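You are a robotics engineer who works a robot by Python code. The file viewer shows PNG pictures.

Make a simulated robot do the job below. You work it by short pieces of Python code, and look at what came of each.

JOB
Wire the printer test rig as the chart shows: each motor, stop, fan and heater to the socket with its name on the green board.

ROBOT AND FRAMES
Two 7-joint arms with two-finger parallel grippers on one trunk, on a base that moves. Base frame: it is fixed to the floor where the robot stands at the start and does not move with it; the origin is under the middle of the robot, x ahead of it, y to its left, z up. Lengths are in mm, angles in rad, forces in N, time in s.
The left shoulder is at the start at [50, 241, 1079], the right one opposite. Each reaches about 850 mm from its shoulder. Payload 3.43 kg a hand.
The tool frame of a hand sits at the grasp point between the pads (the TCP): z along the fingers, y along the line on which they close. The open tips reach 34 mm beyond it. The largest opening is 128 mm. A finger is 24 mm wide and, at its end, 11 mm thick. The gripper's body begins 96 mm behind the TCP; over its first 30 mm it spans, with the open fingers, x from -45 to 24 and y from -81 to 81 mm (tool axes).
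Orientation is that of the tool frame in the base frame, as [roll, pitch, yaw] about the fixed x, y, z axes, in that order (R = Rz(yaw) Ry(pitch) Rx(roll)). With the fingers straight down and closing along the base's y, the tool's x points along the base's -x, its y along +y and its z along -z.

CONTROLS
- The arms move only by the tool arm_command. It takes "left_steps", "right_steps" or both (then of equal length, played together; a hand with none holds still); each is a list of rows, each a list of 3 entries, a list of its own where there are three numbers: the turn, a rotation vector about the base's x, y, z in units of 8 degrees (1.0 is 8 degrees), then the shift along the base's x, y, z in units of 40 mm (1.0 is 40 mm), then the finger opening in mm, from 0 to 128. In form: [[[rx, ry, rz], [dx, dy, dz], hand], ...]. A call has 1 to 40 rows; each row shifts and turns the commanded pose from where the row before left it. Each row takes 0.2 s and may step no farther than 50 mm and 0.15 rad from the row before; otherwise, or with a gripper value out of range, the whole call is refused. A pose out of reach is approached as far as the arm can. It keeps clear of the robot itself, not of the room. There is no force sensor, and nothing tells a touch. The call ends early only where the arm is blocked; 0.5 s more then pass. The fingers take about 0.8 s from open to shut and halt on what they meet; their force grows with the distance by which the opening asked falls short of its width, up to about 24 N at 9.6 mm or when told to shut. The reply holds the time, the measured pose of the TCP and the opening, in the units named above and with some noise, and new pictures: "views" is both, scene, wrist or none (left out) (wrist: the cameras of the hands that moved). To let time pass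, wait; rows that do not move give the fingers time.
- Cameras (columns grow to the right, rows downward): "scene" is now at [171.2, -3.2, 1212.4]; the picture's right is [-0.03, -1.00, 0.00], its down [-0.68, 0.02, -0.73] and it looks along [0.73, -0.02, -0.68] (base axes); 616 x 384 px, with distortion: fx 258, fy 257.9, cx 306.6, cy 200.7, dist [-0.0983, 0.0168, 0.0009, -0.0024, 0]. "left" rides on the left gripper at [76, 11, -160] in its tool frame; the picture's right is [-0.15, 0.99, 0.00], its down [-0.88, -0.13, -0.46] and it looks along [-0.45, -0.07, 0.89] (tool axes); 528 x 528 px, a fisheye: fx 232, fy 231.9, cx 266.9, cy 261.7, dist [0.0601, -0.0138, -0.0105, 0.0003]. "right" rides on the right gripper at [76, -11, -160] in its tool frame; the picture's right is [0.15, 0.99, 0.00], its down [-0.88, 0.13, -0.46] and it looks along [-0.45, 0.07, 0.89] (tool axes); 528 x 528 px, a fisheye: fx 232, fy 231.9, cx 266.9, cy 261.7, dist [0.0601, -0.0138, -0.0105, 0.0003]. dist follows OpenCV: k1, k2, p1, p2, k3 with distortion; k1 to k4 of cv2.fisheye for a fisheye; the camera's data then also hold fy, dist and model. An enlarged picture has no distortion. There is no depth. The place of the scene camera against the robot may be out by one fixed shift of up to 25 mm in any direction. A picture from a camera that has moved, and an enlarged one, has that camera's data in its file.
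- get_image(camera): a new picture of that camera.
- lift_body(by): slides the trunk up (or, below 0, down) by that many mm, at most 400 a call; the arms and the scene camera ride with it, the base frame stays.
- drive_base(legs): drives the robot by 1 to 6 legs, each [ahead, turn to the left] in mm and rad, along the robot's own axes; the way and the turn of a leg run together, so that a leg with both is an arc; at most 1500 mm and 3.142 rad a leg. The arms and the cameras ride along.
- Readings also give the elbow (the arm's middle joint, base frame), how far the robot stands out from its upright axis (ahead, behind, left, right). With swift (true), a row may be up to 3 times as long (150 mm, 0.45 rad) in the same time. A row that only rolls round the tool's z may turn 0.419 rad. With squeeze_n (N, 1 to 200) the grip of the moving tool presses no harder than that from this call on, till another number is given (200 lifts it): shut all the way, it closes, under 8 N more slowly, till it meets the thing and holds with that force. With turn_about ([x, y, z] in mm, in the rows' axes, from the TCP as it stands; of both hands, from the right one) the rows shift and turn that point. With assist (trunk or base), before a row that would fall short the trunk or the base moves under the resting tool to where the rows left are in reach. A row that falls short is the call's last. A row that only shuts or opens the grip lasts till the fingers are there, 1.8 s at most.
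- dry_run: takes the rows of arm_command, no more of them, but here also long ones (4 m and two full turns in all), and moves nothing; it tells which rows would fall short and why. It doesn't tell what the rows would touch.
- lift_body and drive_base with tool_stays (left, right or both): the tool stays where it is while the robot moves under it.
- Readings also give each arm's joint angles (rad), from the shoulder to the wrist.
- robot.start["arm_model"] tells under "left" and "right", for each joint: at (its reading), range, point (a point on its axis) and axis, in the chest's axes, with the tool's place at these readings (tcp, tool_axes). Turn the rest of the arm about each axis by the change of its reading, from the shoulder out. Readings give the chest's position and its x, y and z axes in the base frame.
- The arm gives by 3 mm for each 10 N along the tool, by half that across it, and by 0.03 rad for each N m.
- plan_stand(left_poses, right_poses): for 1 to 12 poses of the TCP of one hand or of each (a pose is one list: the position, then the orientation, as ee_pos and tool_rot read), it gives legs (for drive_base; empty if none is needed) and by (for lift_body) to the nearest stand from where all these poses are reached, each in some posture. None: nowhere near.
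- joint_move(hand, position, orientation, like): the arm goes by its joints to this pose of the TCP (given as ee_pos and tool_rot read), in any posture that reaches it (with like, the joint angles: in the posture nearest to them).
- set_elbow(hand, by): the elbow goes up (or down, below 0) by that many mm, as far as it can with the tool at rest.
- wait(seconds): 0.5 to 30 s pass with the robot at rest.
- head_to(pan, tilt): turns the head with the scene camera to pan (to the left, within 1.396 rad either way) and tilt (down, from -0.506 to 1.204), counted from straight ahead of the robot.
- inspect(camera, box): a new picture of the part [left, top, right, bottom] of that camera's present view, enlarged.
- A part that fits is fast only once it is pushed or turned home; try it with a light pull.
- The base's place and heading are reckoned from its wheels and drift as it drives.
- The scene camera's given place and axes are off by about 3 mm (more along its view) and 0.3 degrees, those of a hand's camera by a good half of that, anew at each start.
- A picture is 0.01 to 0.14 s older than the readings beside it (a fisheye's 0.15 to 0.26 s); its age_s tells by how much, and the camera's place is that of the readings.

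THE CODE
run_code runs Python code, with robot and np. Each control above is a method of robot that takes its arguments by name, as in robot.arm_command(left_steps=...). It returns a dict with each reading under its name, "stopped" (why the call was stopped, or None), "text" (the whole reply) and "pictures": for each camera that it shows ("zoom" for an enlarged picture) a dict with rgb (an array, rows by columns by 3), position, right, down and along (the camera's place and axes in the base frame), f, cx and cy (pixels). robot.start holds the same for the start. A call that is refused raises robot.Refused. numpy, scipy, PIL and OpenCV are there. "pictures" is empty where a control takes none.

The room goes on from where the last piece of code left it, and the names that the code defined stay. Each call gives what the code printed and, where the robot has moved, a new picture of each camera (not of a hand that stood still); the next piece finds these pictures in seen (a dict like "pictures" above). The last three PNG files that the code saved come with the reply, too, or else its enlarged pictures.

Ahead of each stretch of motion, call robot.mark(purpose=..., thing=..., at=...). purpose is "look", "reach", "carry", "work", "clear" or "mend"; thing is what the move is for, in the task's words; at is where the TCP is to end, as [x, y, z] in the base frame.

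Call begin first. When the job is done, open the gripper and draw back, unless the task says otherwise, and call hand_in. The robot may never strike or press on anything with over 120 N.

Request:
begin()

```text
The code runs in /workdir/runs/start0.
t: 0.0
left_ee_pos: [345.6, 273.2, 1064.1]
left_tool_rot: [3.141, 0.0, -3.142]
left_gripper_width: 128.1
left_joint angles: [-0.225, 2.297, 0.672, 1.972, -0.789, 1.574, -2.405]
left_elbow: [113.0, 463.3, 1283.5]
right_ee_pos: [422.0, -121.7, 1072.2]
right_tool_rot: [3.14, -0.002, -3.141]
right_gripper_width: 128.0
right_joint angles: [1.894, 0.483, -1.258, 1.597, -1.241, 2.011, -1.908]
right_elbow: [316.0, -369.9, 1177.2]
trunk travel left (down, up): [-250.0, 151.0]
robot x, y, heading: [-0.8, -2.0, 0.001]
stands out: [468.0, 280.0, 539.0, 437.0]
chest position: [1.3, -0.2, 1079.3]
chest axes: [[1.0, 0.0, 0.0], [0.0, 1.0, 0.0], [0.0, 0.0, 1.0]]
head pan, tilt: [-0.031, 0.749]
at 0 s; pictures: scene, right, left
```

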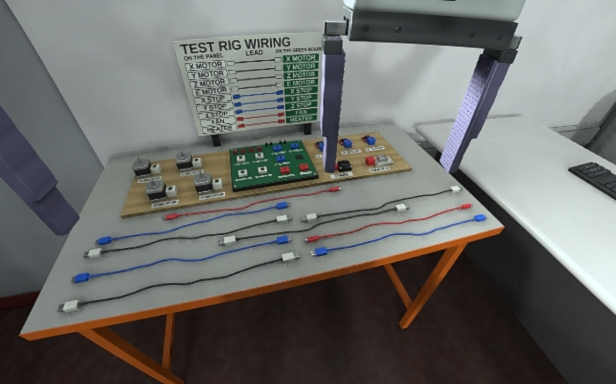

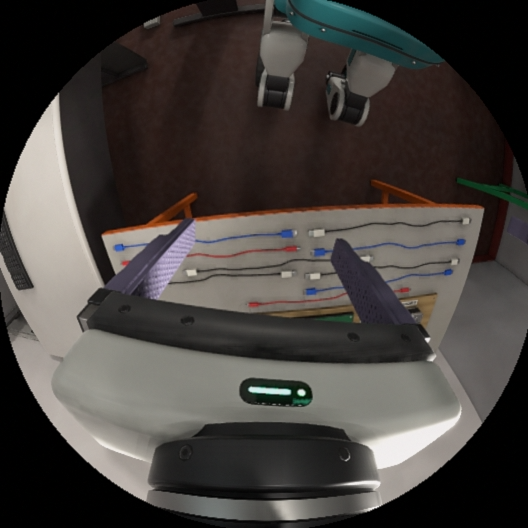

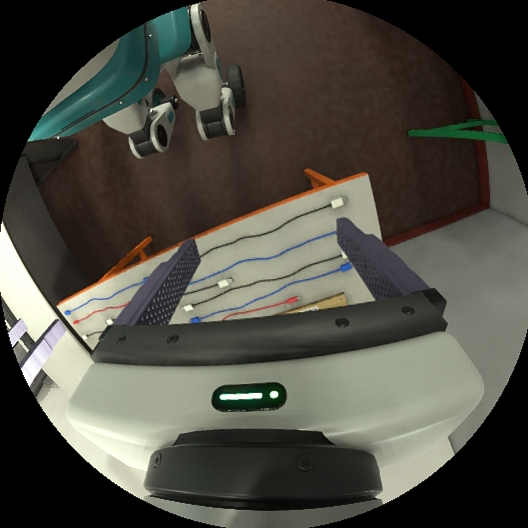

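```python
from PIL import Image
import cv2, json
print(robot.start.keys())
print(robot.start['arm_model'])
for k,p in robot.start['pictures'].items(): print(k,{a:b for a,b in p.items() if a!='rgb'})
def zoom(cam,box,name=None):
    r=robot.inspect(camera=cam,box=box); p=r['pictures']['zoom']
    if name: Image.fromarray(p['rgb']).save(name+'.png')
    return p
z1=zoom('scene',[165,25,335,145],'a')
z2=zoom('scene',[220,130,330,200],'b')
z3=zoom('scene',[115,140,235,220],'c')
print({a:b for a,b in z1.items() if a!='rgb'},z1['rgb'].shape)
```

```text
dict_keys(['stopped', 'text', 't', 'left_ee_pos', 'left_tool_rot', 'left_gripper_width', 'left_joint angles', 'left_elbow', 'right_ee_pos', 'right_tool_rot', 'right_gripper_width', 'right_joint angles', 'right_elbow', 'trunk travel left (down, up)', 'robot x, y, heading', 'stands out', 'chest position', 'chest axes', 'head pan, tilt', 'pictures', 'arm_model'])
{'left': {'at': [-0.22585, 2.29755, 0.67125, 1.97152, -0.78871, 1.57394, -2.40419], 'range': [[-1.15192, 2.96706], [-0.40143, 2.56563], [-2.56563, 2.56563], [0.03491, 2.51327], [-2.86234, 2.86234], [-2.00713, 2.00713], [-3.00197, 3.00197]], 'point': [[50.0, 176.8, 0.0], [50.0, 241.2, 0.0], [63.8, 310.7, 60.2], [113.5, 464.6, 206.3], [194.1, 410.6, 220.7], [345.1, 273.5, 221.3], [345.1, 273.5, 166.3]], 'axis': [[0.0, -1.0, 0.0], [0.9746, 0.0, -0.224], [-0.1488, -0.7474, -0.6475], [0.4751, 0.5202, -0.7097], [-0.7404, 0.6721, -0.003], [0.6721, 0.7404, -0.0003], [0.0003, 0.0001, 1.0]], 'slides': [False, False, False, False, False, False, False], 'tcp': [345.1, 273.4, -14.7], 'tool_axes': [[-1.0, -0.0003, 0.0003], [-0.0003, 1.0, -0.0001], [-0.0003, -0.0001, -1.0]]}, 'right': {'at': [1.89421, 0.48433, -1.25768, 1.5975, -1.24075, 2.00992, -1.90799], 'range': [[-1.15192, 2.96706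], [-0.40143, 2.56563], [-2.56563, 2.56563], [0.03491, 2.51327], [-2.86234, 2.86234], [-2.00713, 2.00713], [-3.00197, 3.00197]], 'point': [[50.0, -176.7, 0.0], [50.0, -241.1, 0.0], [128.0, -284.4, 26.2], [316.6, -368.6, 95.8], [362.3, -295.5, 142.5], [423.4, -121.3, 229.3], [423.4, -121.3, 174.3]], 'axis': [[0.0, -1.0, 0.0], [0.3178, 0.0, -0.9482], [0.8391, -0.4656, 0.2813], [-0.4384, -0.2727, 0.8564], [0.2996, 0.8541, 0.4253], [-0.9437, 0.3308, 0.0006], [-0.0005, 0.0003, -1.0]], 'slides': [False, False, False, False, False, False, False], 'tcp': [423.3, -121.2, -6.7], 'tool_axes': [[-1.0, -0.0001, 0.0005], [-0.0001, 1.0, 0.0003], [-0.0005, 0.0003, -1.0]]}}
scene {'position': array([ 171.2,   -3.2, 1212.4]), 'right': array([-0.0319, -0.9995,  0.    ]), 'down': array([-0.6809,  0.0217, -0.732 ]), 'along': array([ 0.7317, -0.0234, -0.6813]), 'f': 258.0, 'cx': 306.6, 'cy': 200.7, 'fy': 257.9, 'dist': array([-0.0983,  0.0168,  0.0009, -0.0024,  0.    ]), 'model': 'radial', 'age_s': 0.031}
right {'position': array([ 346.5, -132.8, 1230.1]), 'right': array([-0.147 ,  0.9891, -0.    ]), 'down': array([0.8804, 0.1309, 0.4559]), 'along': array([ 0.451 ,  0.0669, -0.89  ]), 'f': 232.0, 'cx': 266.9, 'cy': 261.7, 'fy': 231.9, 'dist': array([ 0.0601, -0.0138, -0.0105,  0.0003]), 'model': 'fisheye', 'age_s': 0.225}
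left {'position': array([ 267.5,  285.2, 1223.3]), 'right': array([ 0.1453,  0.9894, -0.001 ]), 'down': array([ 0.8811, -0.129 ,  0.455 ]), 'along': array([ 0.4501, -0.067 , -0.8905]), 'f': 232.0, 'cx': 266.9, 'cy': 261.7, 'fy': 231.9, 'dist': array([ 0.0601, -0.0138, -0.0105,  0.0003]), 'model': 'fisheye', 'age_s': 0.215}
{'position': array([ 171.2,   -3.2, 1212.4]), 'right': array([-0.0319, -0.9995,  0.    ]), 'down': array([-0.6809,  0.0217, -0.732 ]), 'along': array([ 0.7317, -0.0234, -0.6813]), 'f': 743.1, 'cx': 483.4, 'cy': 546.6, 'age_s': 0.031} (385, 616, 3)
at 0 s; pictures: a.png, b.png, c.png
```

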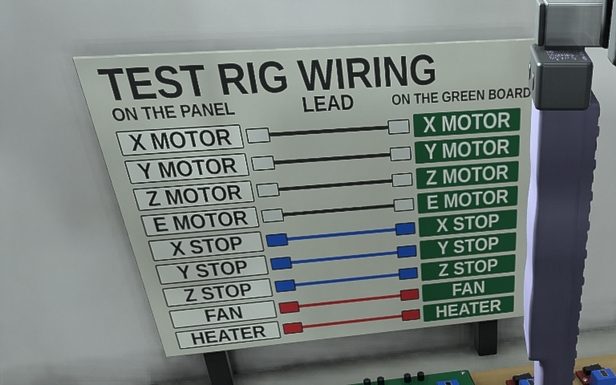

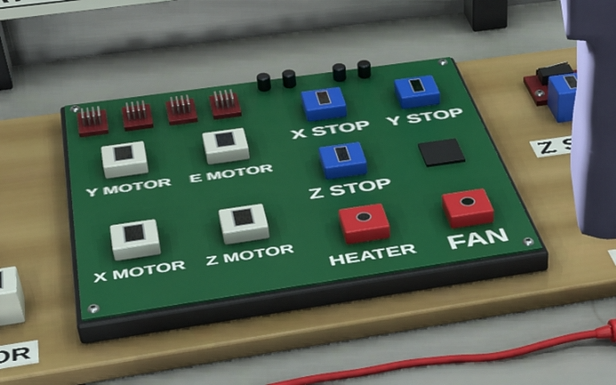

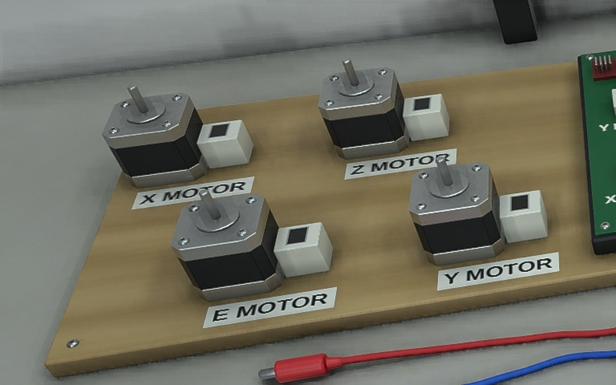

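```python
z4=zoom('scene',[310,125,420,195],'a')
z5=zoom('scene',[255,180,355,270],'b')
z6=zoom('scene',[50,230,150,320],'c')
```

```text
at 0 s; pictures: a.png, b.png, c.png
```

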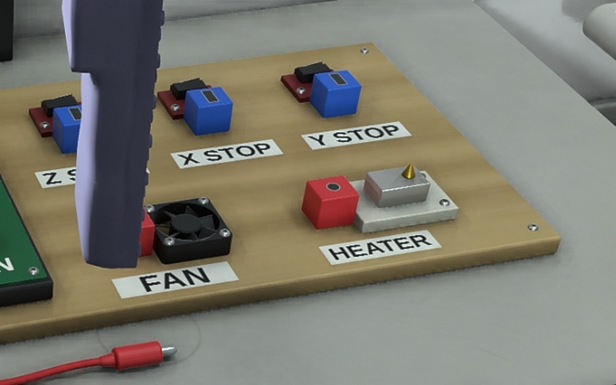

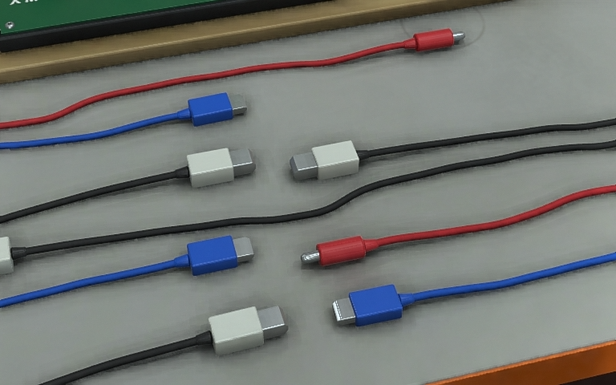

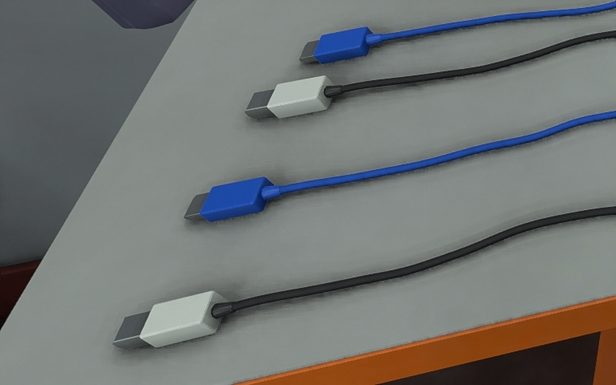

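```python
from scipy.spatial.transform import Rotation as Rot
from scipy.optimize import least_squares
np.set_printoptions(precision=2,suppress=True,linewidth=160)
def Rc(p): 
    M=np.array([p['right'],p['down'],p['along']]).T
    u,s,vt=np.linalg.svd(M); return u@vt
def Km(p): return np.array([[p['f'],0,p['cx']],[0,p.get('fy',p['f']),p['cy']],[0,0,1.]])
def ray(p,uv):
    uv=np.array(uv,float).reshape(-1,1,2); m=p.get('model')
    if m=='fisheye': n=cv2.fisheye.undistortPoints(uv,Km(p),np.array(p['dist'],float))
    elif m=='radial': n=cv2.undistortPointsIter(uv,Km(p),np.array(p['dist'],float),None,None,(3,100,1e-9))
    else: n=(uv-[p['cx'],p['cy']])/p['f']
    n=n.reshape(-1,2); d=np.c_[n,np.ones(len(n))]@Rc(p).T
    d/=np.linalg.norm(d,axis=1)[:,None]
    return d[0] if len(d)==1 else d
def proj(p,X):
    X=np.array(X,float).reshape(-1,3); c=(X-p['position'])@Rc(p); m=p.get('model')
    n=c[:,:2]/c[:,2:]
    if m=='fisheye': uv=cv2.fisheye.distortPoints(n.reshape(-1,1,2),Km(p),np.array(p['dist'],float)).reshape(-1,2)
    elif m=='radial': uv=cv2.projectPoints(c,np.zeros(3),np.zeros(3),Km(p),np.array(p['dist'],float))[0].reshape(-1,2)
    else: uv=n*p['f']+[p['cx'],p['cy']]
    return uv[0] if len(uv)==1 else uv
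def onz(p,uv,z):
    d=ray(p,uv); t=(z-p['position'][2])/d[...,2]
    return p['position']+d*np.array(t)[...,None]
def tri(obs):
    A=np.zeros((3,3));b=np.zeros(3);L=[]
    for p,uv in obs:
        d=ray(p,uv);M=np.eye(3)-np.outer(d,d);A+=M;b+=M@p['position'];L.append((M,p['position']))
    X=np.linalg.solve(A,b); return X,np.array([np.linalg.norm(M@(X-o)) for M,o in L])
S0=robot.start['pictures']
r1=zoom('right',[260,210,350,300],'a')
l1=zoom('left',[270,180,360,310],'b')
r2=zoom('right',[400,195,490,300],'c')
print(r1['rgb'].shape,r1['f'])
```

```text
(528, 528, 3) 1296.5
at 0 s; pictures: a.png, b.png, c.png
```

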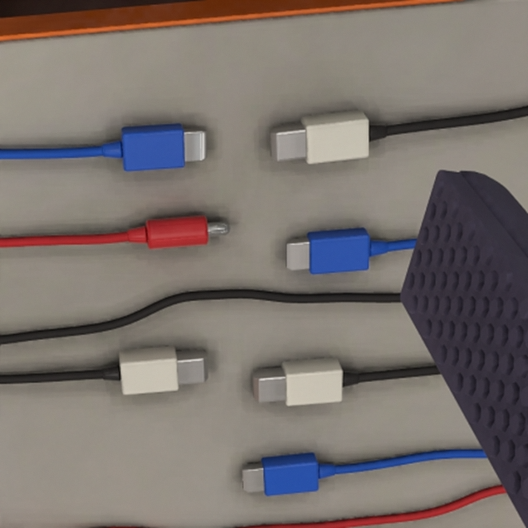

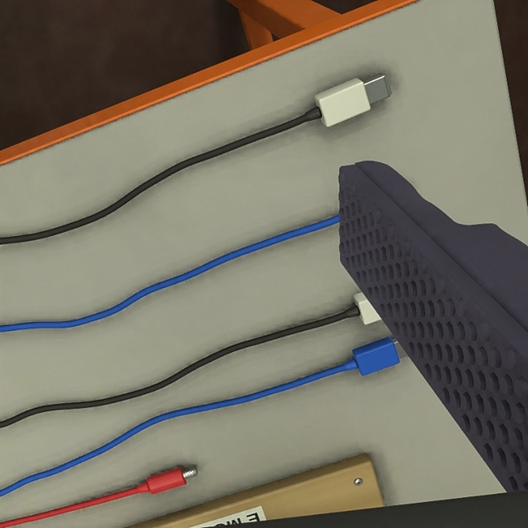

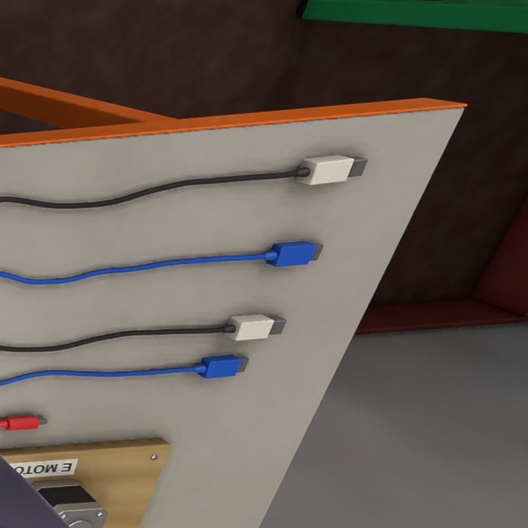

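```python
print('screw', tri([(l1,(358,482)),(r2,(154,457))]), tri([(l1,(358,482)),(r2,(154,457)),(z3,(72,344))]))
print('white', tri([(l1,(343,99)),(r2,(329,168))]), tri([(l1,(343,99)),(r2,(329,168)),(z6,(181,312))]))
print('blue', tri([(l1,(376,354)),(r2,(222,365))]), tri([(l1,(376,354)),(r2,(222,365)),(z6,(343,40))]))
print('white c', tri([(r1,(337,141)),(z5,(236,325))]))
print('blue c', tri([(r1,(153,149)),(z5,(377,300))]))
print('red', tri([(l1,(167,481)),(r2,(24,423)),(z3,(300,367))]))
```

```text
screw (array([637.77, 423.  , 754.43]), array([1.83, 1.83])) (array([629.92, 426.15, 763.02]), array([ 5.97, 10.71, 15.67]))
white (array([388.16, 416.31, 748.06]), array([0.58, 0.58])) (array([382.9 , 417.74, 761.35]), array([ 5.48, 11.92, 16.65]))
blue (array([547.6 , 435.9 , 747.23]), array([1.31, 1.31])) (array([540.56, 437.4 , 758.73]), array([ 4.99, 11.18, 15.46]))
white c (array([518.04,  24.35, 709.87]), array([5.15, 5.15]))
blue c (array([532.31, -53.14, 710.66]), array([4.34, 4.34]))
red (array([615.25, 304.33, 758.09]), array([ 5.76,  9.8 , 14.6 ]))
at 0 s; pictures: none, as the robot has not moved
```

```python
def shifted(p,s): q=dict(p); q['position']=p['position']+s; return q
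hand=[[(l1,(358,482)),(r2,(154,457))],[(l1,(343,99)),(r2,(329,168))],[(l1,(376,354)),(r2,(222,365))],[(l1,(167,481)),(r2,(24,423))]]
sc=[(z3,(72,344)),(z6,(181,312)),(z6,(343,40)),(z3,(300,367))]
P=[tri(h)[0] for h in hand]
P+= [onz(r1,(337,141),749),onz(r1,(153,149),747),onz(r1,(148,369),749),onz(r1,(291,472),747)]
sc+=[(z5,(236,325)),(z5,(377,300)),(z5,(336,155)),(z5,(209,105))]
def res(s): return np.concatenate([proj(shifted(p,s),X)-uv for X,(p,uv) in zip(P,sc)])
o=least_squares(res,np.zeros(3)); print(o.x,o.fun); SH=o.x
print(np.array(P))
s=shifted(S0['scene'],SH)
for n,uv in dict(fl=(19,334),fr=(503,227),br=(394,123),bl=(108,152)).items(): print(n,onz(s,uv,741))
for n,(p,uv) in dict(s1=(z3,(72,344)),s2=(z4,(533,228)),s3=(z4,(364,50))).items(): print(n,onz(shifted(p,SH),uv,754))
```

```text
[ 13.17 -17.35 -12.69] [ 0.38 -0.45  4.35 11.32 -0.59  7.47 -1.27 -3.47 -0.56 -5.62 -1.42 -6.08 -1.16 -2.83 -0.45 -0.97]
[[637.77 423.   754.43]
 [388.16 416.31 748.06]
 [547.6  435.9  747.23]
 [621.72 299.14 751.72]
 [502.24   8.25 749.  ]
 [516.81 -62.13 747.  ]
 [614.43 -45.94 749.  ]
 [658.51  27.7  747.  ]]
fl [338.63 496.23 741.  ]
fr [ 565.68 -523.76  741.  ]
br [1121.62 -400.28  741.  ]
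bl [952.54 654.98 741.  ]
s1 [637.87 423.46 754.  ]
s2 [ 807.19 -345.66  754.  ]
s3 [1013.72 -298.82  754.  ]
at 0 s; pictures: none, as the robot has not moved
```

```python
th=np.radians(12.5)
def RZ(a): return Rot.from_euler('z',a).as_matrix()
def T(X): return np.array(X)@RZ(th)
def sp(p,uv,z): return onz(shifted(p,SH),uv,z)
soc={'bY':(z2,(123,153),778),'bE':(z2,(224,139),778),'bX':(z2,(134,232),778),'bZ':(z2,(243,216),778),'bXS':(z2,(323,97),778),'bYS':(z2,(416,85),778),'bZS':(z2,(342,154),778),'bH':(z2,(363,216),778),'bF':(z2,(468,201),778),
'pX':(z3,(219,130),778),'pZ':(z3,(422,103),778),'pE':(z3,(297,235),778),'pY':(z3,(519,202),778),'pXS':(z4,(209,96),778),'pYS':(z4,(338,79),778),'pZS':(z4,(73,113),778),'pH':(z4,(333,187),778)}
for k,(p,uv,z) in soc.items(): print(k,T(sp(p,uv,z)))
for k,uv in dict(W1L=(69,306),W1R=(289,257),B1L=(81,278),B1R=(282,240),W2L=(92,253),W2R=(281,219),B2L=(104,241),B2R=(282,205),R1L=(171,216),R1R=(334,190),W3L=(229,240),W3R=(401,207),W4L=(310,217),W4R=(455,188),R2L=(313,239),R2R=(467,206),B3L=(320,252),B3R=(479,218)).items(): print(k,T(onz(s,uv,748)))
for k,uv in dict(cbl=(199,136),cbr=(320,124)).items(): print(k,T(onz(s,uv,741)))
for uv in [(275,108),(350,124)]:
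    print([onz(S0['right'],uv,z) for z in (50,150)])
print(tri([(S0['right'],(275,108)),(S0['left'],(150,157))]),tri([(S0['right'],(350,124)),(S0['left'],(218,139))]))
zoom('right',[230,0,450,140],'a');zoom('left',[20,0,270,170],'b');
Image.fromarray(S0['scene']['rgb']).resize((1232,768),Image.LANCZOS).save('c.png')
```

```text
bY [844.78 -29.91 778.  ]
bE [845.06 -84.65 778.  ]
bX [770.68 -30.65 778.  ]
bZ [770.74 -85.74 778.  ]
bXS [ 874.89 -144.72  778.  ]
bYS [ 874.59 -199.2   778.  ]
bZS [ 814.4  -144.95  778.  ]
bH [ 755.52 -145.33  778.  ]
bF [ 755.01 -200.65  778.  ]
pX [867.9 219.7 778. ]
pZ [867.92  99.53 778.  ]
pE [748.21 159.05 778.  ]
pY [748.01  39.26 778.  ]
pXS [ 855.35 -371.14  778.  ]
pYS [ 854.96 -455.21  778.  ]
pZS [ 856.75 -285.98  778.  ]
pH [ 746.33 -401.76  778.  ]
W1L [472.77 329.93 748.  ]
W1R [ 487.59 -101.81  748.  ]
B1L [534.4  327.66 748.  ]
B1R [535.56 -95.8  748.  ]
W2L [598.59 325.14 748.  ]
W2R [ 598.74 -104.96  748.  ]
B2L [629.43 307.34 748.  ]
B2R [ 645.74 -115.97  748.  ]
R1L [675.1  158.19 748.  ]
R1R [ 668.58 -262.16  748.  ]
W3L [564.12  18.92 748.  ]
W3R [ 563.72 -407.01  748.  ]
W4L [ 587.97 -173.78  748.  ]
W4R [ 593.35 -599.63  748.  ]
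R2L [ 521.32 -163.    748.  ]
R2R [ 522.16 -583.35  748.  ]
B3L [ 483.73 -168.14  748.  ]
B3R [ 477.11 -584.63  748.  ]
cbl [1090.39  114.81  741.  ]
cbr [1064.96 -341.22  741.  ]
[array([ 134.18, -125.88,   50.  ]), array([ 152.17, -126.46,  150.  ])]
[array([134.32, 247.28,  50.  ]), array([152.3 , 215.07, 150.  ])]
(array([ 200.41, -127.83,  412.85]), array([0.95, 0.95])) (array([199.73, 130.07, 413.9 ]), array([0.02, 0.02]))
at 0 s; pictures: a.png, b.png, c.png
```

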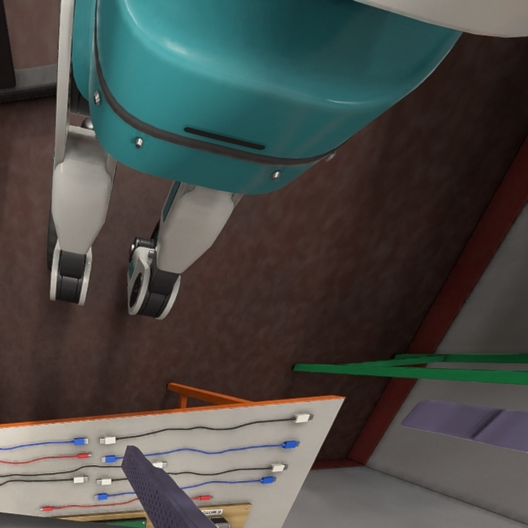

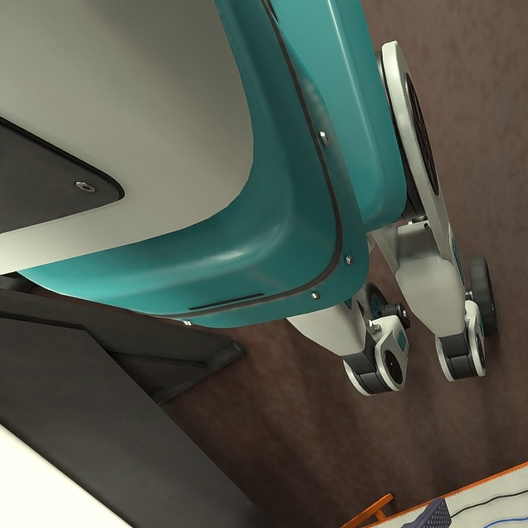

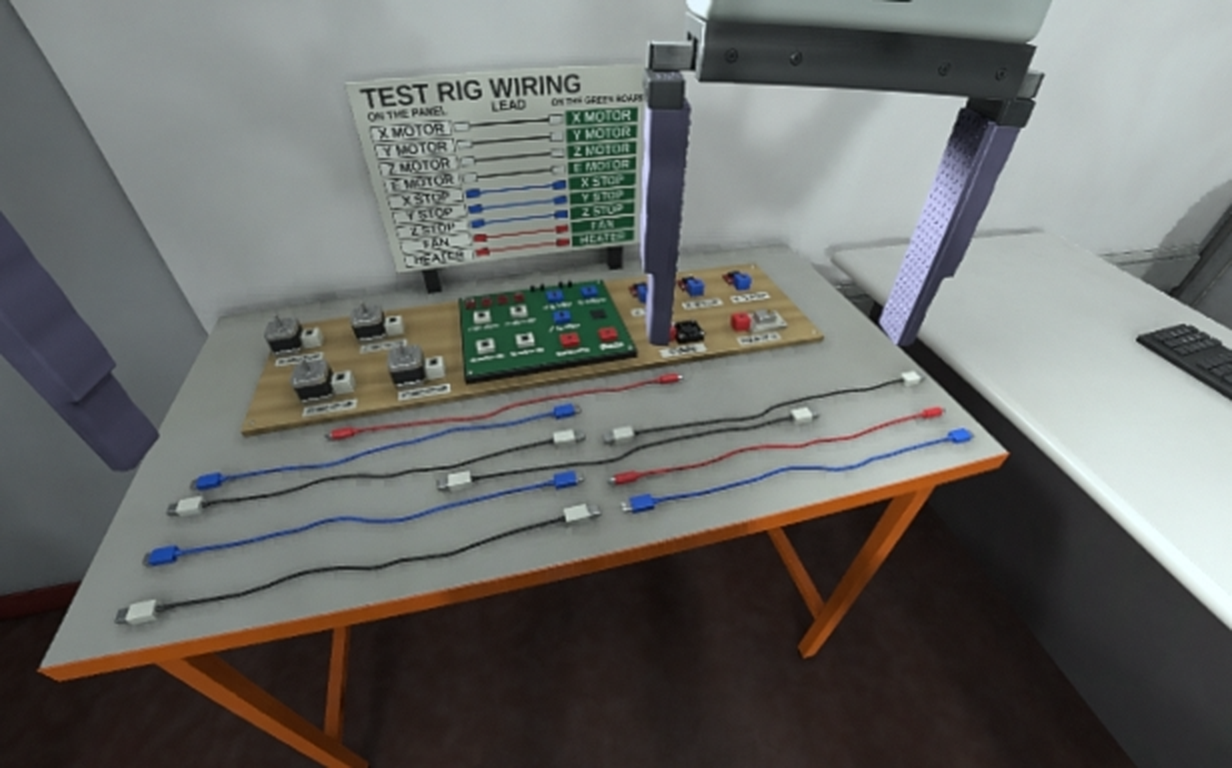

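```python
ra=zoom('right',[230,0,450,140]);lb=zoom('left',[20,0,270,170])
print(tri([(ra,(276,174)),(lb,(316,296))]),tri([(ra,(139,142)),(lb,(187,323))]),tri([(ra,(265,148)),(lb,(262,294))]),tri([(ra,(186,130)),(lb,(190,309))]),tri([(ra,(331,157)),(lb,(348,260))]))
AM=robot.start['arm_model']
def fk(side,q,full=False):
    m=AM[side]; R=np.eye(3); t=np.zeros(3); pts=[];axs=[]
    for i in range(7):
        a=np.array(m['axis'][i]);a=a/np.linalg.norm(a);p=np.array(m['point'][i])
        pts.append(R@p+t);axs.append(R@a)
        Ri=cv2.Rodrigues(a*(q[i]-m['at'][i]))[0]
        t=R@(p-Ri@p)+t;R=R@Ri
    P=R@np.array(m['tcp'])+t; RR=R@np.array(m['tool_axes']).T
    return (P,RR,np.array(pts),np.array(axs)) if full else (P,RR)
for sd in ('left','right'):
    print(fk(sd,robot.start[sd+'_joint angles']))
    for e in (0.035,0.3,0.5,0.8):
        q=np.array(AM[sd]['at']);q[3]=e;P,RR,pts,ax=fk(sd,q,True);print(e,np.linalg.norm(pts[5]-pts[1]))
print(robot.start['text'])
zoom('scene',[0,90,100,250],'a');zoom('scene',[400,0,560,190],'b');zoom('right',[90,200,220,330],'c');
```

```text
(array([136.14,  74.82, 871.3 ]), array([0.45, 0.45])) (array([137.89, -80.77, 873.99]), array([0.74, 0.74])) (array([137.64,  38.32, 898.86]), array([0.99, 0.99])) (array([138.03, -42.39, 898.87]), array([1.4, 1.4])) (array([116.38, 124.48, 873.42]), array([1.58, 1.58]))
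(array([345.05, 273.32, -14.41]), array([[-1.,  0.,  0.],
       [ 0.,  1., -0.],
       [-0., -0., -1.]]))
0.035 610.57793123049
0.3 609.0990099870863
0.5 600.9059397047038
0.8 577.4040270951533
(array([ 423.22, -121.05,   -6.88]), array([[-1., -0., -0.],
       [-0.,  1., -0.],
       [ 0., -0., -1.]]))
0.035 610.596794879074
0.3 609.1236676492724
0.5 600.9346933039589
0.8 577.4383807628612
t: 0.0
left_ee_pos: [345.6, 273.2, 1064.1]
left_tool_rot: [3.141, 0.0, -3.142]
left_gripper_width: 128.1
left_joint angles: [-0.225, 2.297, 0.672, 1.972, -0.789, 1.574, -2.405]
left_elbow: [113.0, 463.3, 1283.5]
right_ee_pos: [422.0, -121.7, 1072.2]
right_tool_rot: [3.14, -0.002, -3.141]
right_gripper_width: 128.0
right_joint angles: [1.894, 0.483, -1.258, 1.597, -1.241, 2.011, -1.908]
right_elbow: [316.0, -369.9, 1177.2]
trunk travel left (down, up): [-250.0, 151.0]
robot x, y, heading: [-0.8, -2.0, 0.001]
stands out: [468.0, 280.0, 539.0, 437.0]
chest position: [1.3, -0.2, 1079.3]
chest axes: [[1.0, 0.0, 0.0], [0.0, 1.0, 0.0], [0.0, 0.0, 1.0]]
head pan, tilt: [-0.031, 0.749]
at 0 s; pictures: a.png, b.png, c.png
```

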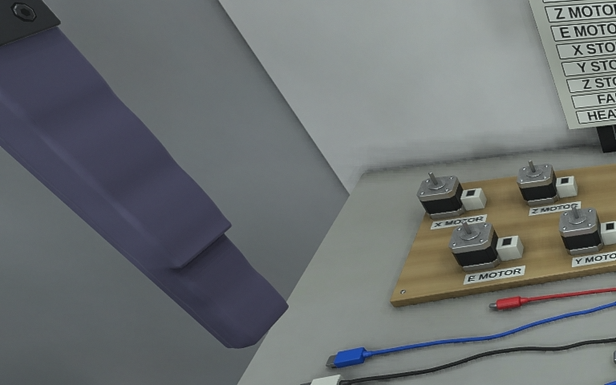

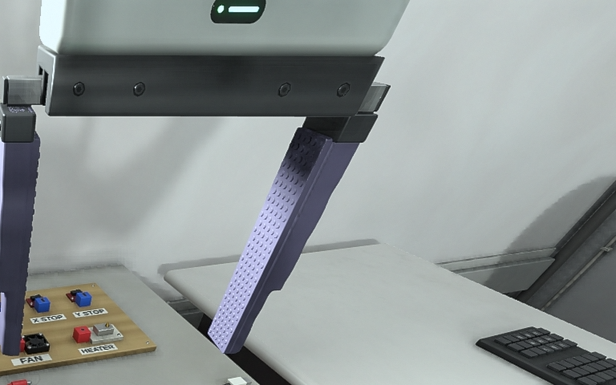

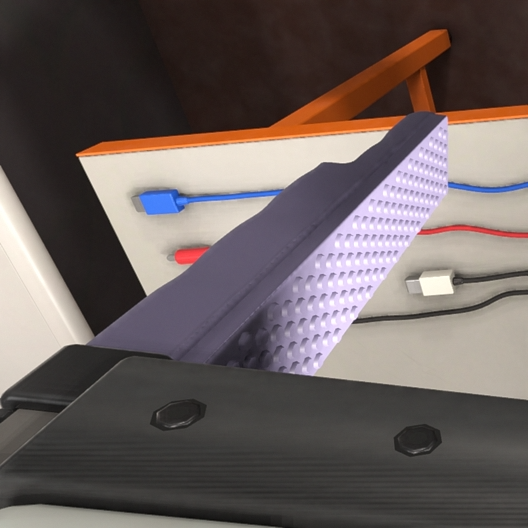

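```python
def big(p,name,box=None,k=2):
    im=Image.fromarray(p['rgb'])
    if box: im=im.crop(box)
    im.resize((int(im.width*k),int(im.height*k)),Image.BICUBIC).save(name+'.png')
m1=zoom('scene',[185,165,235,200]); big(m1,'a'); print(m1['f'])
m2=zoom('scene',[255,135,310,180]); big(m2,'b'); print(m2['f'])
m3=zoom('right',[280,222,330,272]); big(m3,'c'); print(m3['f'])
```

```text
2771.2
2171.4
1969.7
at 0 s; pictures: a.png, b.png, c.png
```

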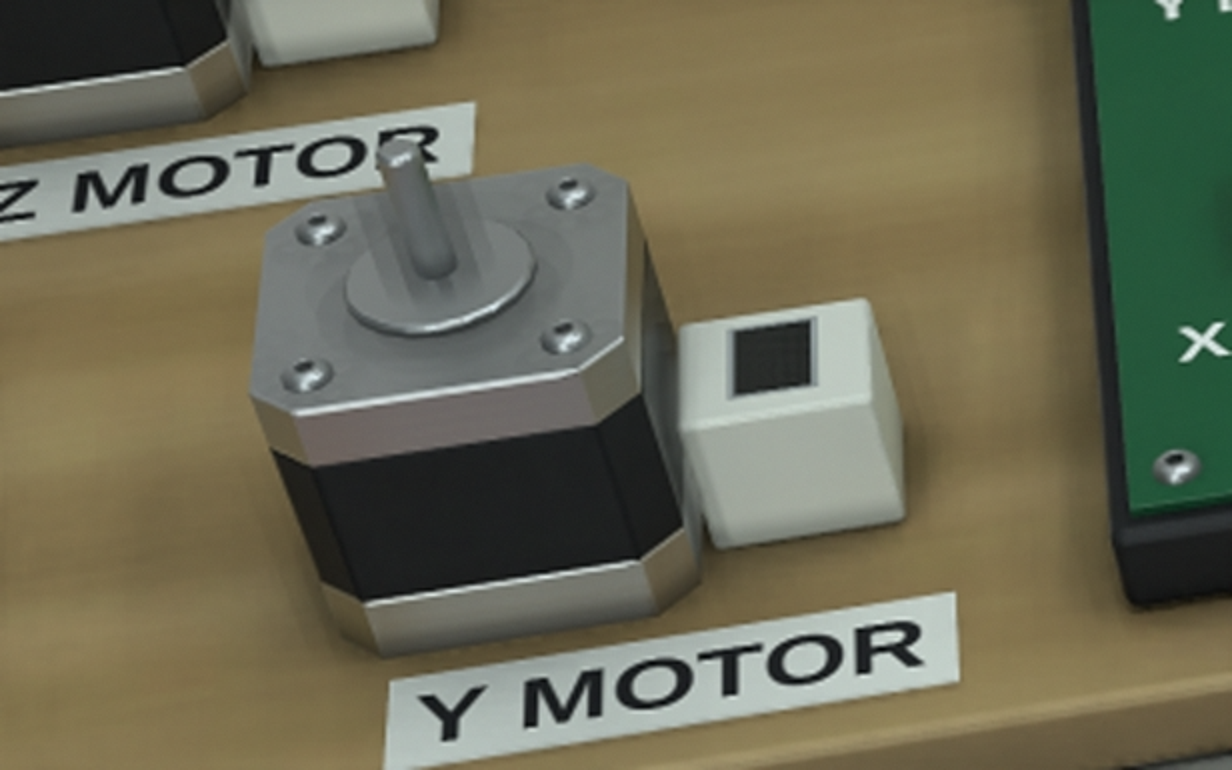

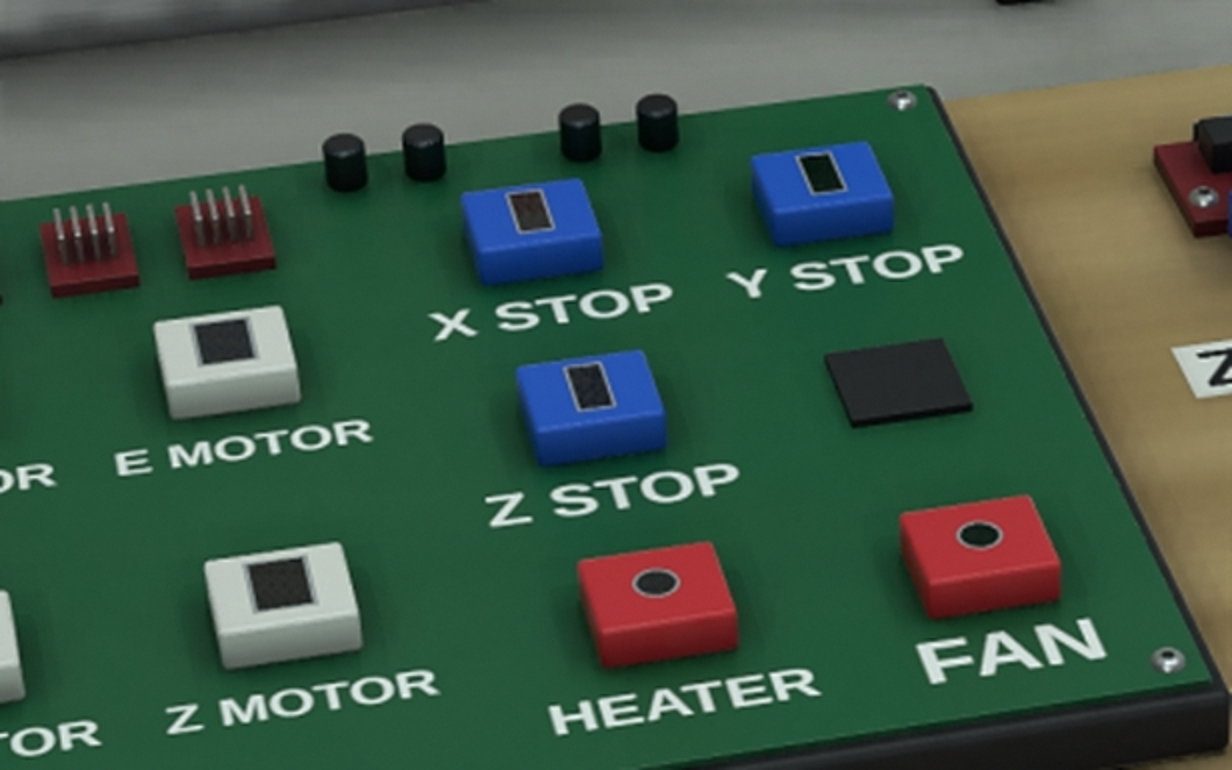

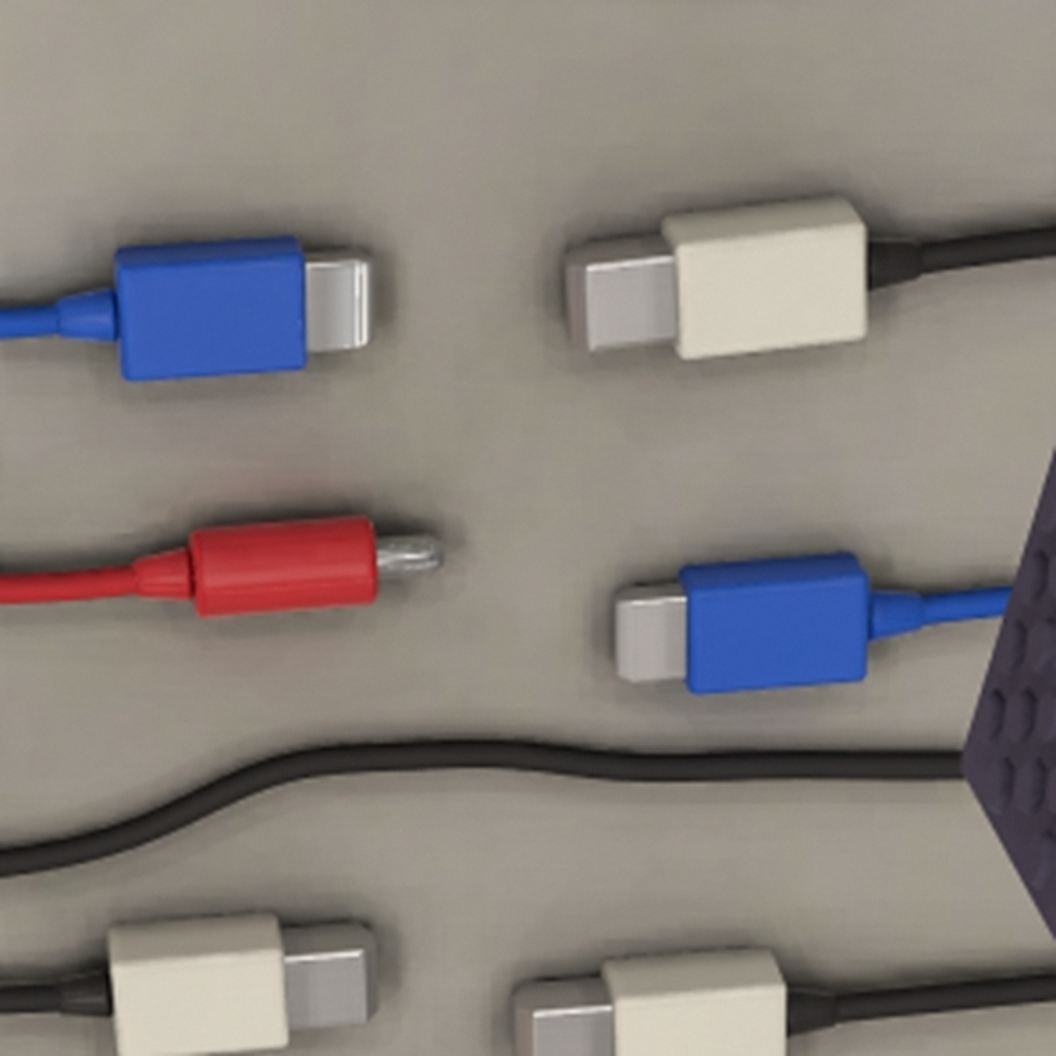

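```python
def hgt(p,b,t,z):
    B=onz(p,b,z); o=least_squares(lambda h:proj(p,B+[0,0,h[0]])-t,[10.]); return T(B),o.x,o.fun
p=shifted(m1,SH); h=lambda *a:np.array(a)/2
print('motor',hgt(p,h(383,657),h(298,414),754),hgt(p,h(657,612),h(580,372),754))
print('socket',hgt(p,h(905,519),h(872,401),754),hgt(p,h(718,549),h(684,431),754))
for uv in [(730,320),(814,315),(816,385),(729,397),(735,329),(809,321),(811,380),(735,391),(679,326),(867,297),(872,401),(684,431)]: print(uv,T(onz(p,h(*uv),776)))
for uv in [(628,180),(622,337),(580,372),(266,238),(252,395)]: print(uv,T(onz(p,h(*uv),794)))
p=shifted(m2,SH)
print('board sock',hgt(p,h(737,647),h(735,605),768),hgt(p,h(361,646),h(360,603),768))
for uv in [(566,366),(604,361),(613,406),(575,411),(633,583),(680,581),(638,583),(675,582)]: print(uv,T(onz(p,h(*uv),776)))
for nm,z,pts in [('white',755,[(676,243),(866,222),(866,338),(684,360)]),('wtip',752,[(585,264),(588,350)]),('blue',750,[(120,270),(303,258),(305,368),(126,380)]),('btip',748,[(372,262),(370,345)]),('red',747,[(192,533),(374,516),(377,601),(199,616),(444,553)])]:
    print(nm,[T(onz(m3,h(*uv),z)).round(1).tolist() for uv in pts])
print('white h',hgt(m3,h(850,197),h(866,222),741),'blue h',hgt(m3,h(296,236),h(303,258),741))
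```

```text
motor (array([731.65,  90.27, 754.  ]), array([37.4]), array([-3.68,  1.42])) (array([732.01,  58.28, 754.  ]), array([37.27]), array([-1.75,  0.59]))
socket (array([742.6 ,  28.67, 754.  ]), array([18.78]), array([-0.68,  0.2 ])) (array([742.41,  51.17, 754.  ]), array([18.63]), array([-1.9 ,  0.62]))
(730, 320) [759.    44.64 776.  ]
(814, 315) [757.47  34.6  776.  ]
(816, 385) [743.22  34.41 776.  ]
(729, 397) [743.45  44.64 776.  ]
(735, 329) [757.    44.03 776.  ]
(809, 321) [756.39  35.2  776.  ]
(811, 380) [744.37  35.   776.  ]
(735, 391) [744.46  43.95 776.  ]
(679, 326) [759.32  50.72 776.  ]
(867, 297) [759.56  28.22 776.  ]
(872, 401) [738.36  27.84 776.  ]
(684, 431) [738.07  49.85 776.  ]
(628, 180) [765.71  52.43 794.  ]
(622, 337) [734.02  52.48 794.  ]
(580, 372) [728.42  57.1  794.  ]
(266, 238) [764.45  94.35 794.  ]
(252, 395) [733.42  93.92 794.  ]
board sock (array([ 747.4 , -156.96,  768.  ]), array([8.53]), array([-0.18,  0.01])) (array([763.04, -96.82, 768.  ]), array([8.62]), array([-2.24,  0.29]))
(566, 366) [ 824.82 -142.47  776.  ]
(604, 361) [ 824.74 -149.23  776.  ]
(613, 406) [ 810.41 -148.22  776.  ]
(575, 411) [ 810.52 -141.56  776.  ]
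(633, 583) [ 758.27 -142.04  776.  ]
(680, 581) [ 756.9  -149.67  776.  ]
(638, 583) [ 758.06 -142.84  776.  ]
(675, 582) [ 756.82 -148.81  776.  ]
white [[482.7, -114.0, 755.0], [481.6, -90.2, 755.0], [497.2, -89.5, 755.0], [498.6, -112.7, 755.0]]
wtip [[485.8, -125.0, 752.0], [497.5, -124.5, 752.0]]
blue [[483.1, -184.2, 750.0], [483.2, -160.7, 750.0], [498.2, -160.8, 750.0], [498.2, -184.0, 750.0]]
btip [[485.0, -151.7, 748.0], [496.4, -152.1, 748.0]]
red [[521.8, -176.0, 747.0], [521.1, -151.7, 747.0], [533.5, -151.5, 747.0], [534.1, -175.4, 747.0], [527.1, -142.5, 747.0]]
white h (array([483.09, -89.02, 741.  ]), array([9.64]), array([ 0.41, -0.28])) blue h (array([ 483.33, -160.74,  741.  ]), array([8.56]), array([-0.25,  0.07]))
at 0 s; pictures: none, as the robot has not moved
```

```python
for i in range(5):
    r=robot.get_image(camera='left'); p=r['pictures']['left']
    print(r.get('t'),p['position'],p['along'].round(4).tolist(),r.get('left_ee_pos'),r.get('left_tool_rot'),r.get('robot x, y, heading'))
print(r['text'])
def Rtool(rpy): return Rot.from_euler('xyz',rpy).as_matrix()
from PIL import ImageDraw
def draw(p,pts,name,k=2,col=(255,255,0),lines=None):
    im=Image.fromarray(p['rgb']).resize((int(p['rgb'].shape[1]*k),int(p['rgb'].shape[0]*k)),Image.BICUBIC);d=ImageDraw.Draw(im)
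    if pts is not None and len(pts):
        for uv in proj(p,pts).reshape(-1,2):
            x,y=(uv+.5)*k-.5; d.ellipse([x-2,y-2,x+2,y+2],outline=col)
    for L in (lines or []):
        d.line([tuple((uv+.5)*k-.5) for uv in proj(p,L)],fill=col,width=1)
    im.save(name+'.png')
P0=np.array(robot.start['right_ee_pos']);R0=Rtool(robot.start['right_tool_rot'])
tips=np.array([[x,y,z] for x in(-12,12) for y in(-64,64) for z in (34,0)])@R0.T+P0
a=zoom('right',[150,210,220,280]);draw(a,tips,'a')
b=zoom('right',[315,225,385,295]);draw(b,tips,'b')
c=zoom('scene',[425,130,485,185]);draw(shifted(c,SH),tips,'c')
```

```text
None [ 267.5  285.2 1223.3] [0.4501, -0.067, -0.8905] None None None
None [ 267.5  285.2 1223.3] [0.4501, -0.067, -0.8905] None None None
None [ 267.5  285.2 1223.3] [0.4501, -0.067, -0.8905] None None None
None [ 267.5  285.2 1223.3] [0.4501, -0.067, -0.8905] None None None
None [ 267.5  285.2 1223.3] [0.4501, -0.067, -0.8905] None None None
taken
at 0 s; pictures: a.png, b.png, c.png
```

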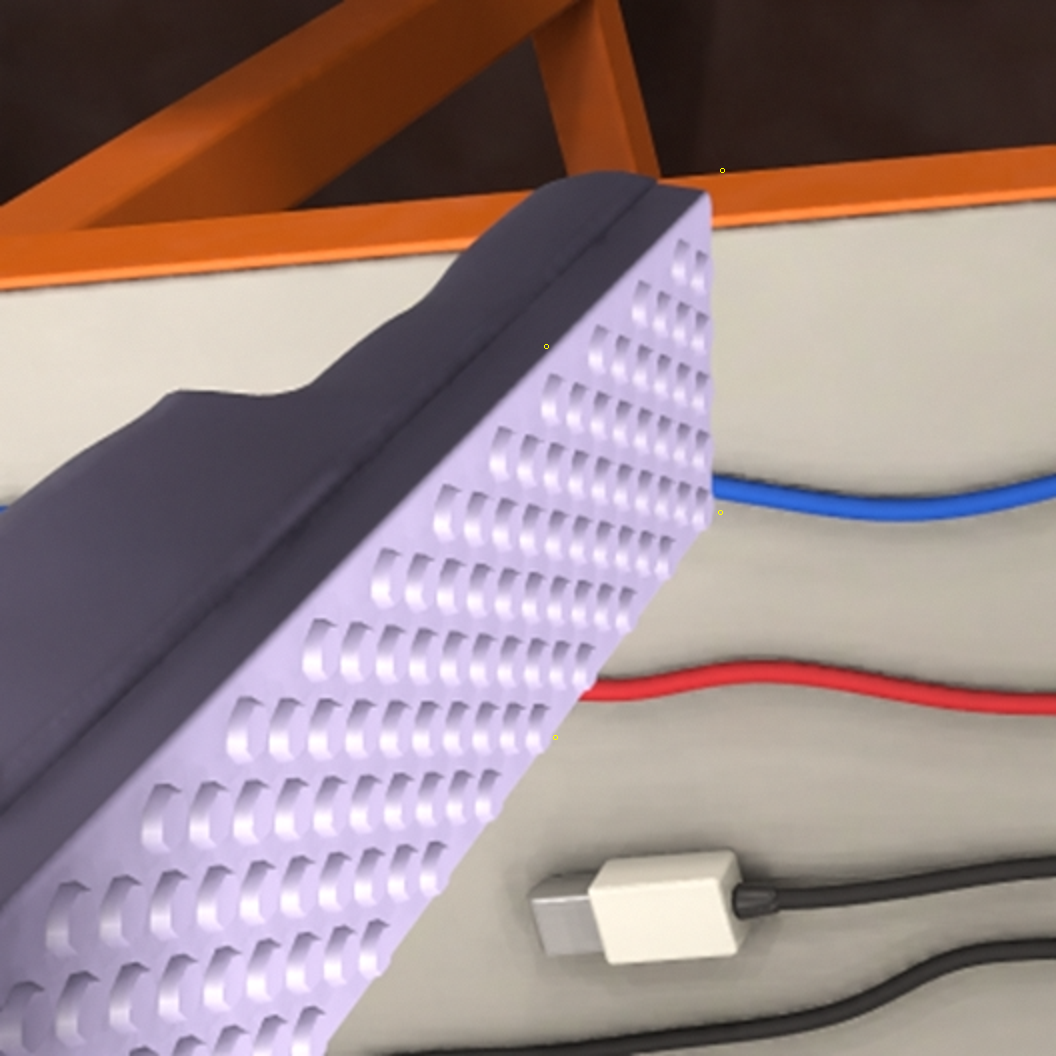

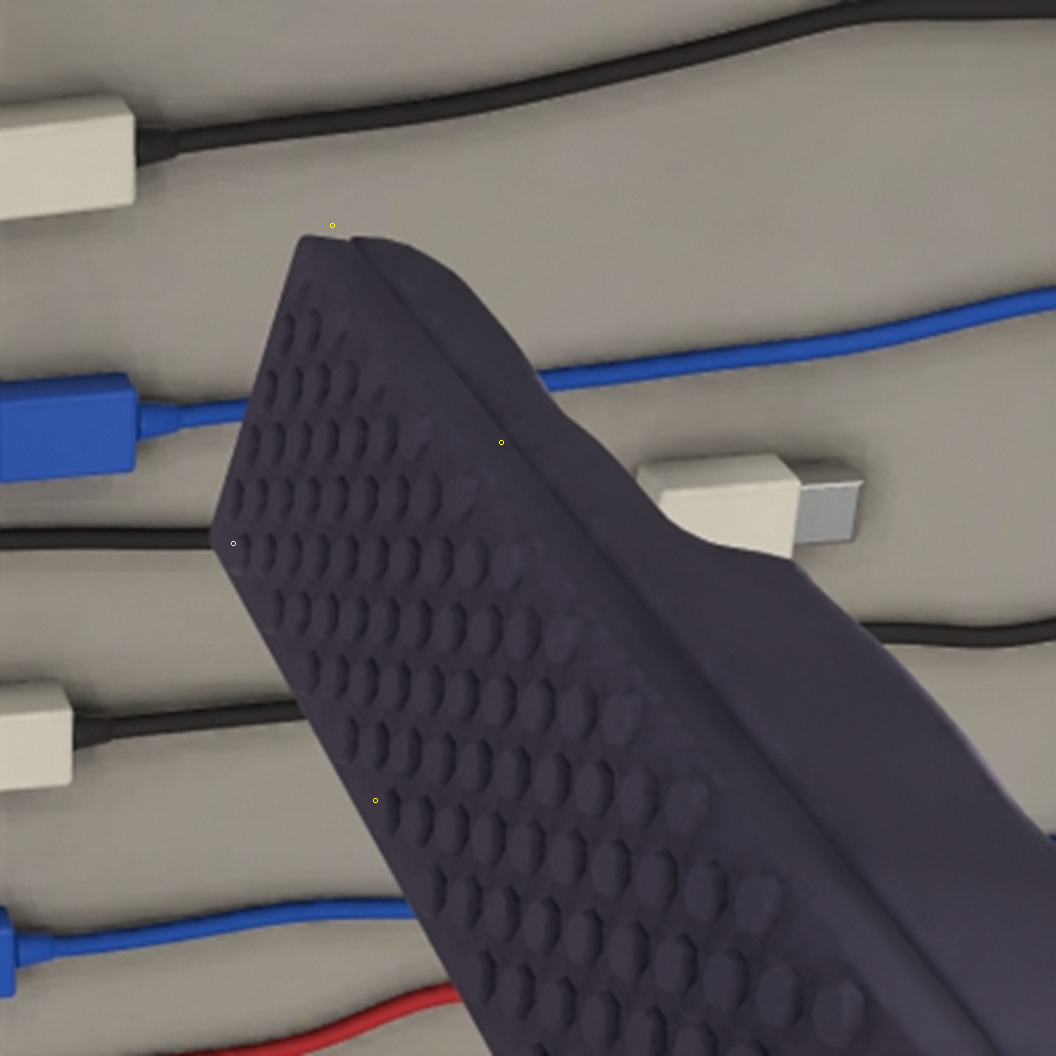

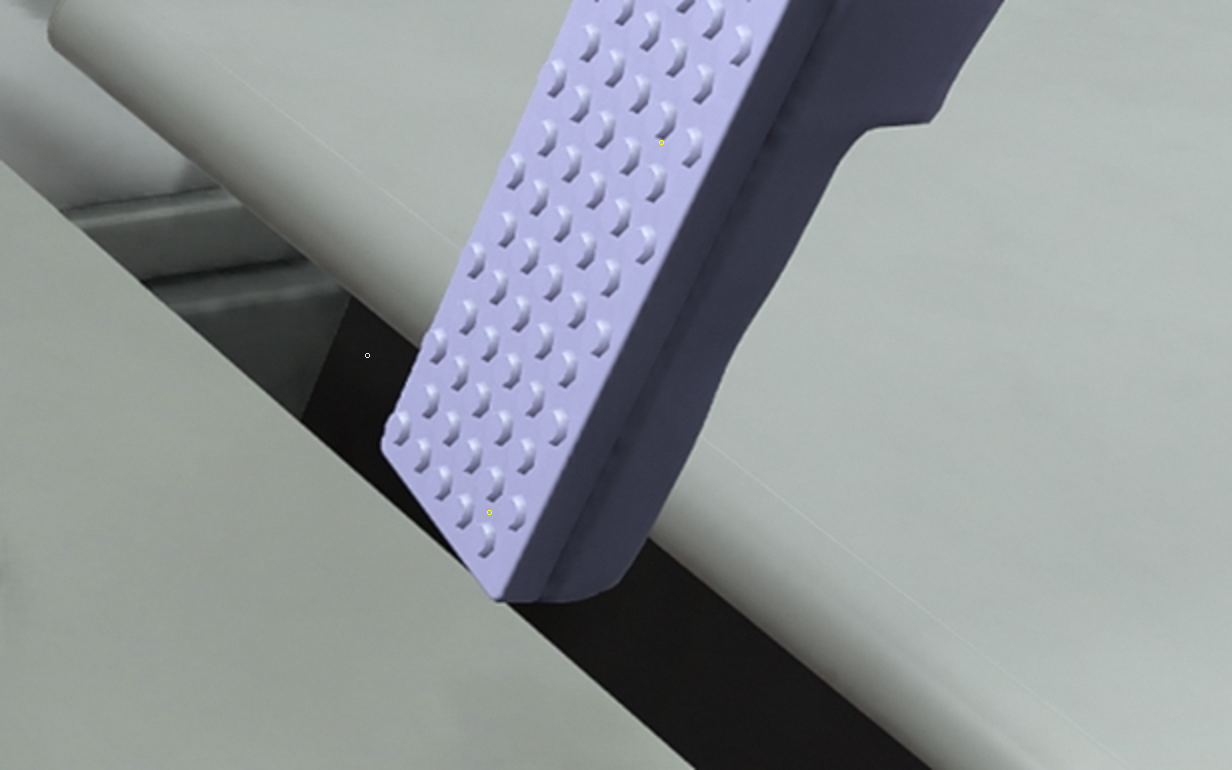

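```python
for i in range(4):
    r=robot.wait(seconds=0.5)
    pl=robot.get_image(camera='left')['pictures']['left'];pr=robot.get_image(camera='right')['pictures']['right'];ps=robot.get_image(camera='scene')['pictures']['scene']
    print(r['t'],r['left_ee_pos'],r['left_tool_rot'],r['right_ee_pos'],r['right_tool_rot'],r['robot x, y, heading'],r['chest position'])
    print('   ',pl['position'],pl['along'].round(4).tolist(),pr['position'],pr['along'].round(4).tolist(),ps['position'],ps['along'].round(4).tolist())
    print('   ',fk('left',r['left_joint angles'])[0]+r['chest position'],fk('right',r['right_joint angles'])[0]+r['chest position'],r['left_gripper_width'])
```

```text
0.5 [345.5, 273.2, 1064.0] [3.141, 0.0, -3.142] [421.9, -121.6, 1072.3] [3.14, -0.002, -3.141] [-0.8, -2.0, 0.001] [1.3, -0.2, 1079.2]
    [ 267.5  285.1 1223.2] [0.4499, -0.0669, -0.8906] [ 346.4 -132.8 1230.1] [0.4511, 0.0671, -0.89] [ 171.2   -3.2 1212.4] [0.7317, -0.0234, -0.6813]
    [ 346.32  273.12 1064.2 ] [ 424.52 -121.25 1072.32] 128.1
1.0 [345.6, 273.2, 1064.1] [3.141, 0.0, -3.142] [422.0, -121.7, 1072.2] [3.14, -0.002, -3.141] [-0.8, -2.0, 0.001] [1.3, -0.2, 1079.2]
    [ 267.5  285.2 1223.3] [0.45, -0.0669, -0.8906] [ 346.5 -132.8 1230.1] [0.451, 0.067, -0.89] [ 171.2   -3.2 1212.4] [0.7317, -0.0234, -0.6813]
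    [ 346.35  273.12 1064.79] [ 424.52 -121.25 1072.32] 128.1
1.5 [345.6, 273.2, 1064.1] [3.141, 0.0, -3.142] [422.0, -121.7, 1072.2] [3.14, -0.002, -3.141] [-0.8, -2.0, 0.001] [1.3, -0.2, 1079.3]
    [ 267.5  285.2 1223.3] [0.4501, -0.0669, -0.8905] [ 346.5 -132.8 1230.1] [0.451, 0.067, -0.89] [ 171.2   -3.2 1212.4] [0.7317, -0.0234, -0.6813]
    [ 346.35  273.12 1064.89] [ 424.52 -121.25 1072.42] 128.1
2.0 [345.6, 273.2, 1064.1] [3.141, 0.0, -3.142] [422.0, -121.7, 1072.2] [3.14, -0.002, -3.141] [-0.8, -2.0, 0.001] [1.3, -0.2, 1079.3]
    [ 267.5  285.2 1223.3] [0.4501, -0.067, -0.8905] [ 346.5 -132.8 1230.1] [0.4511, 0.067, -0.89] [ 171.2   -3.2 1212.4] [0.7317, -0.0234, -0.6813]
    [ 346.35  273.12 1064.89] [ 424.52 -121.25 1072.42] 128.1
at 2 s; pictures: scene
```

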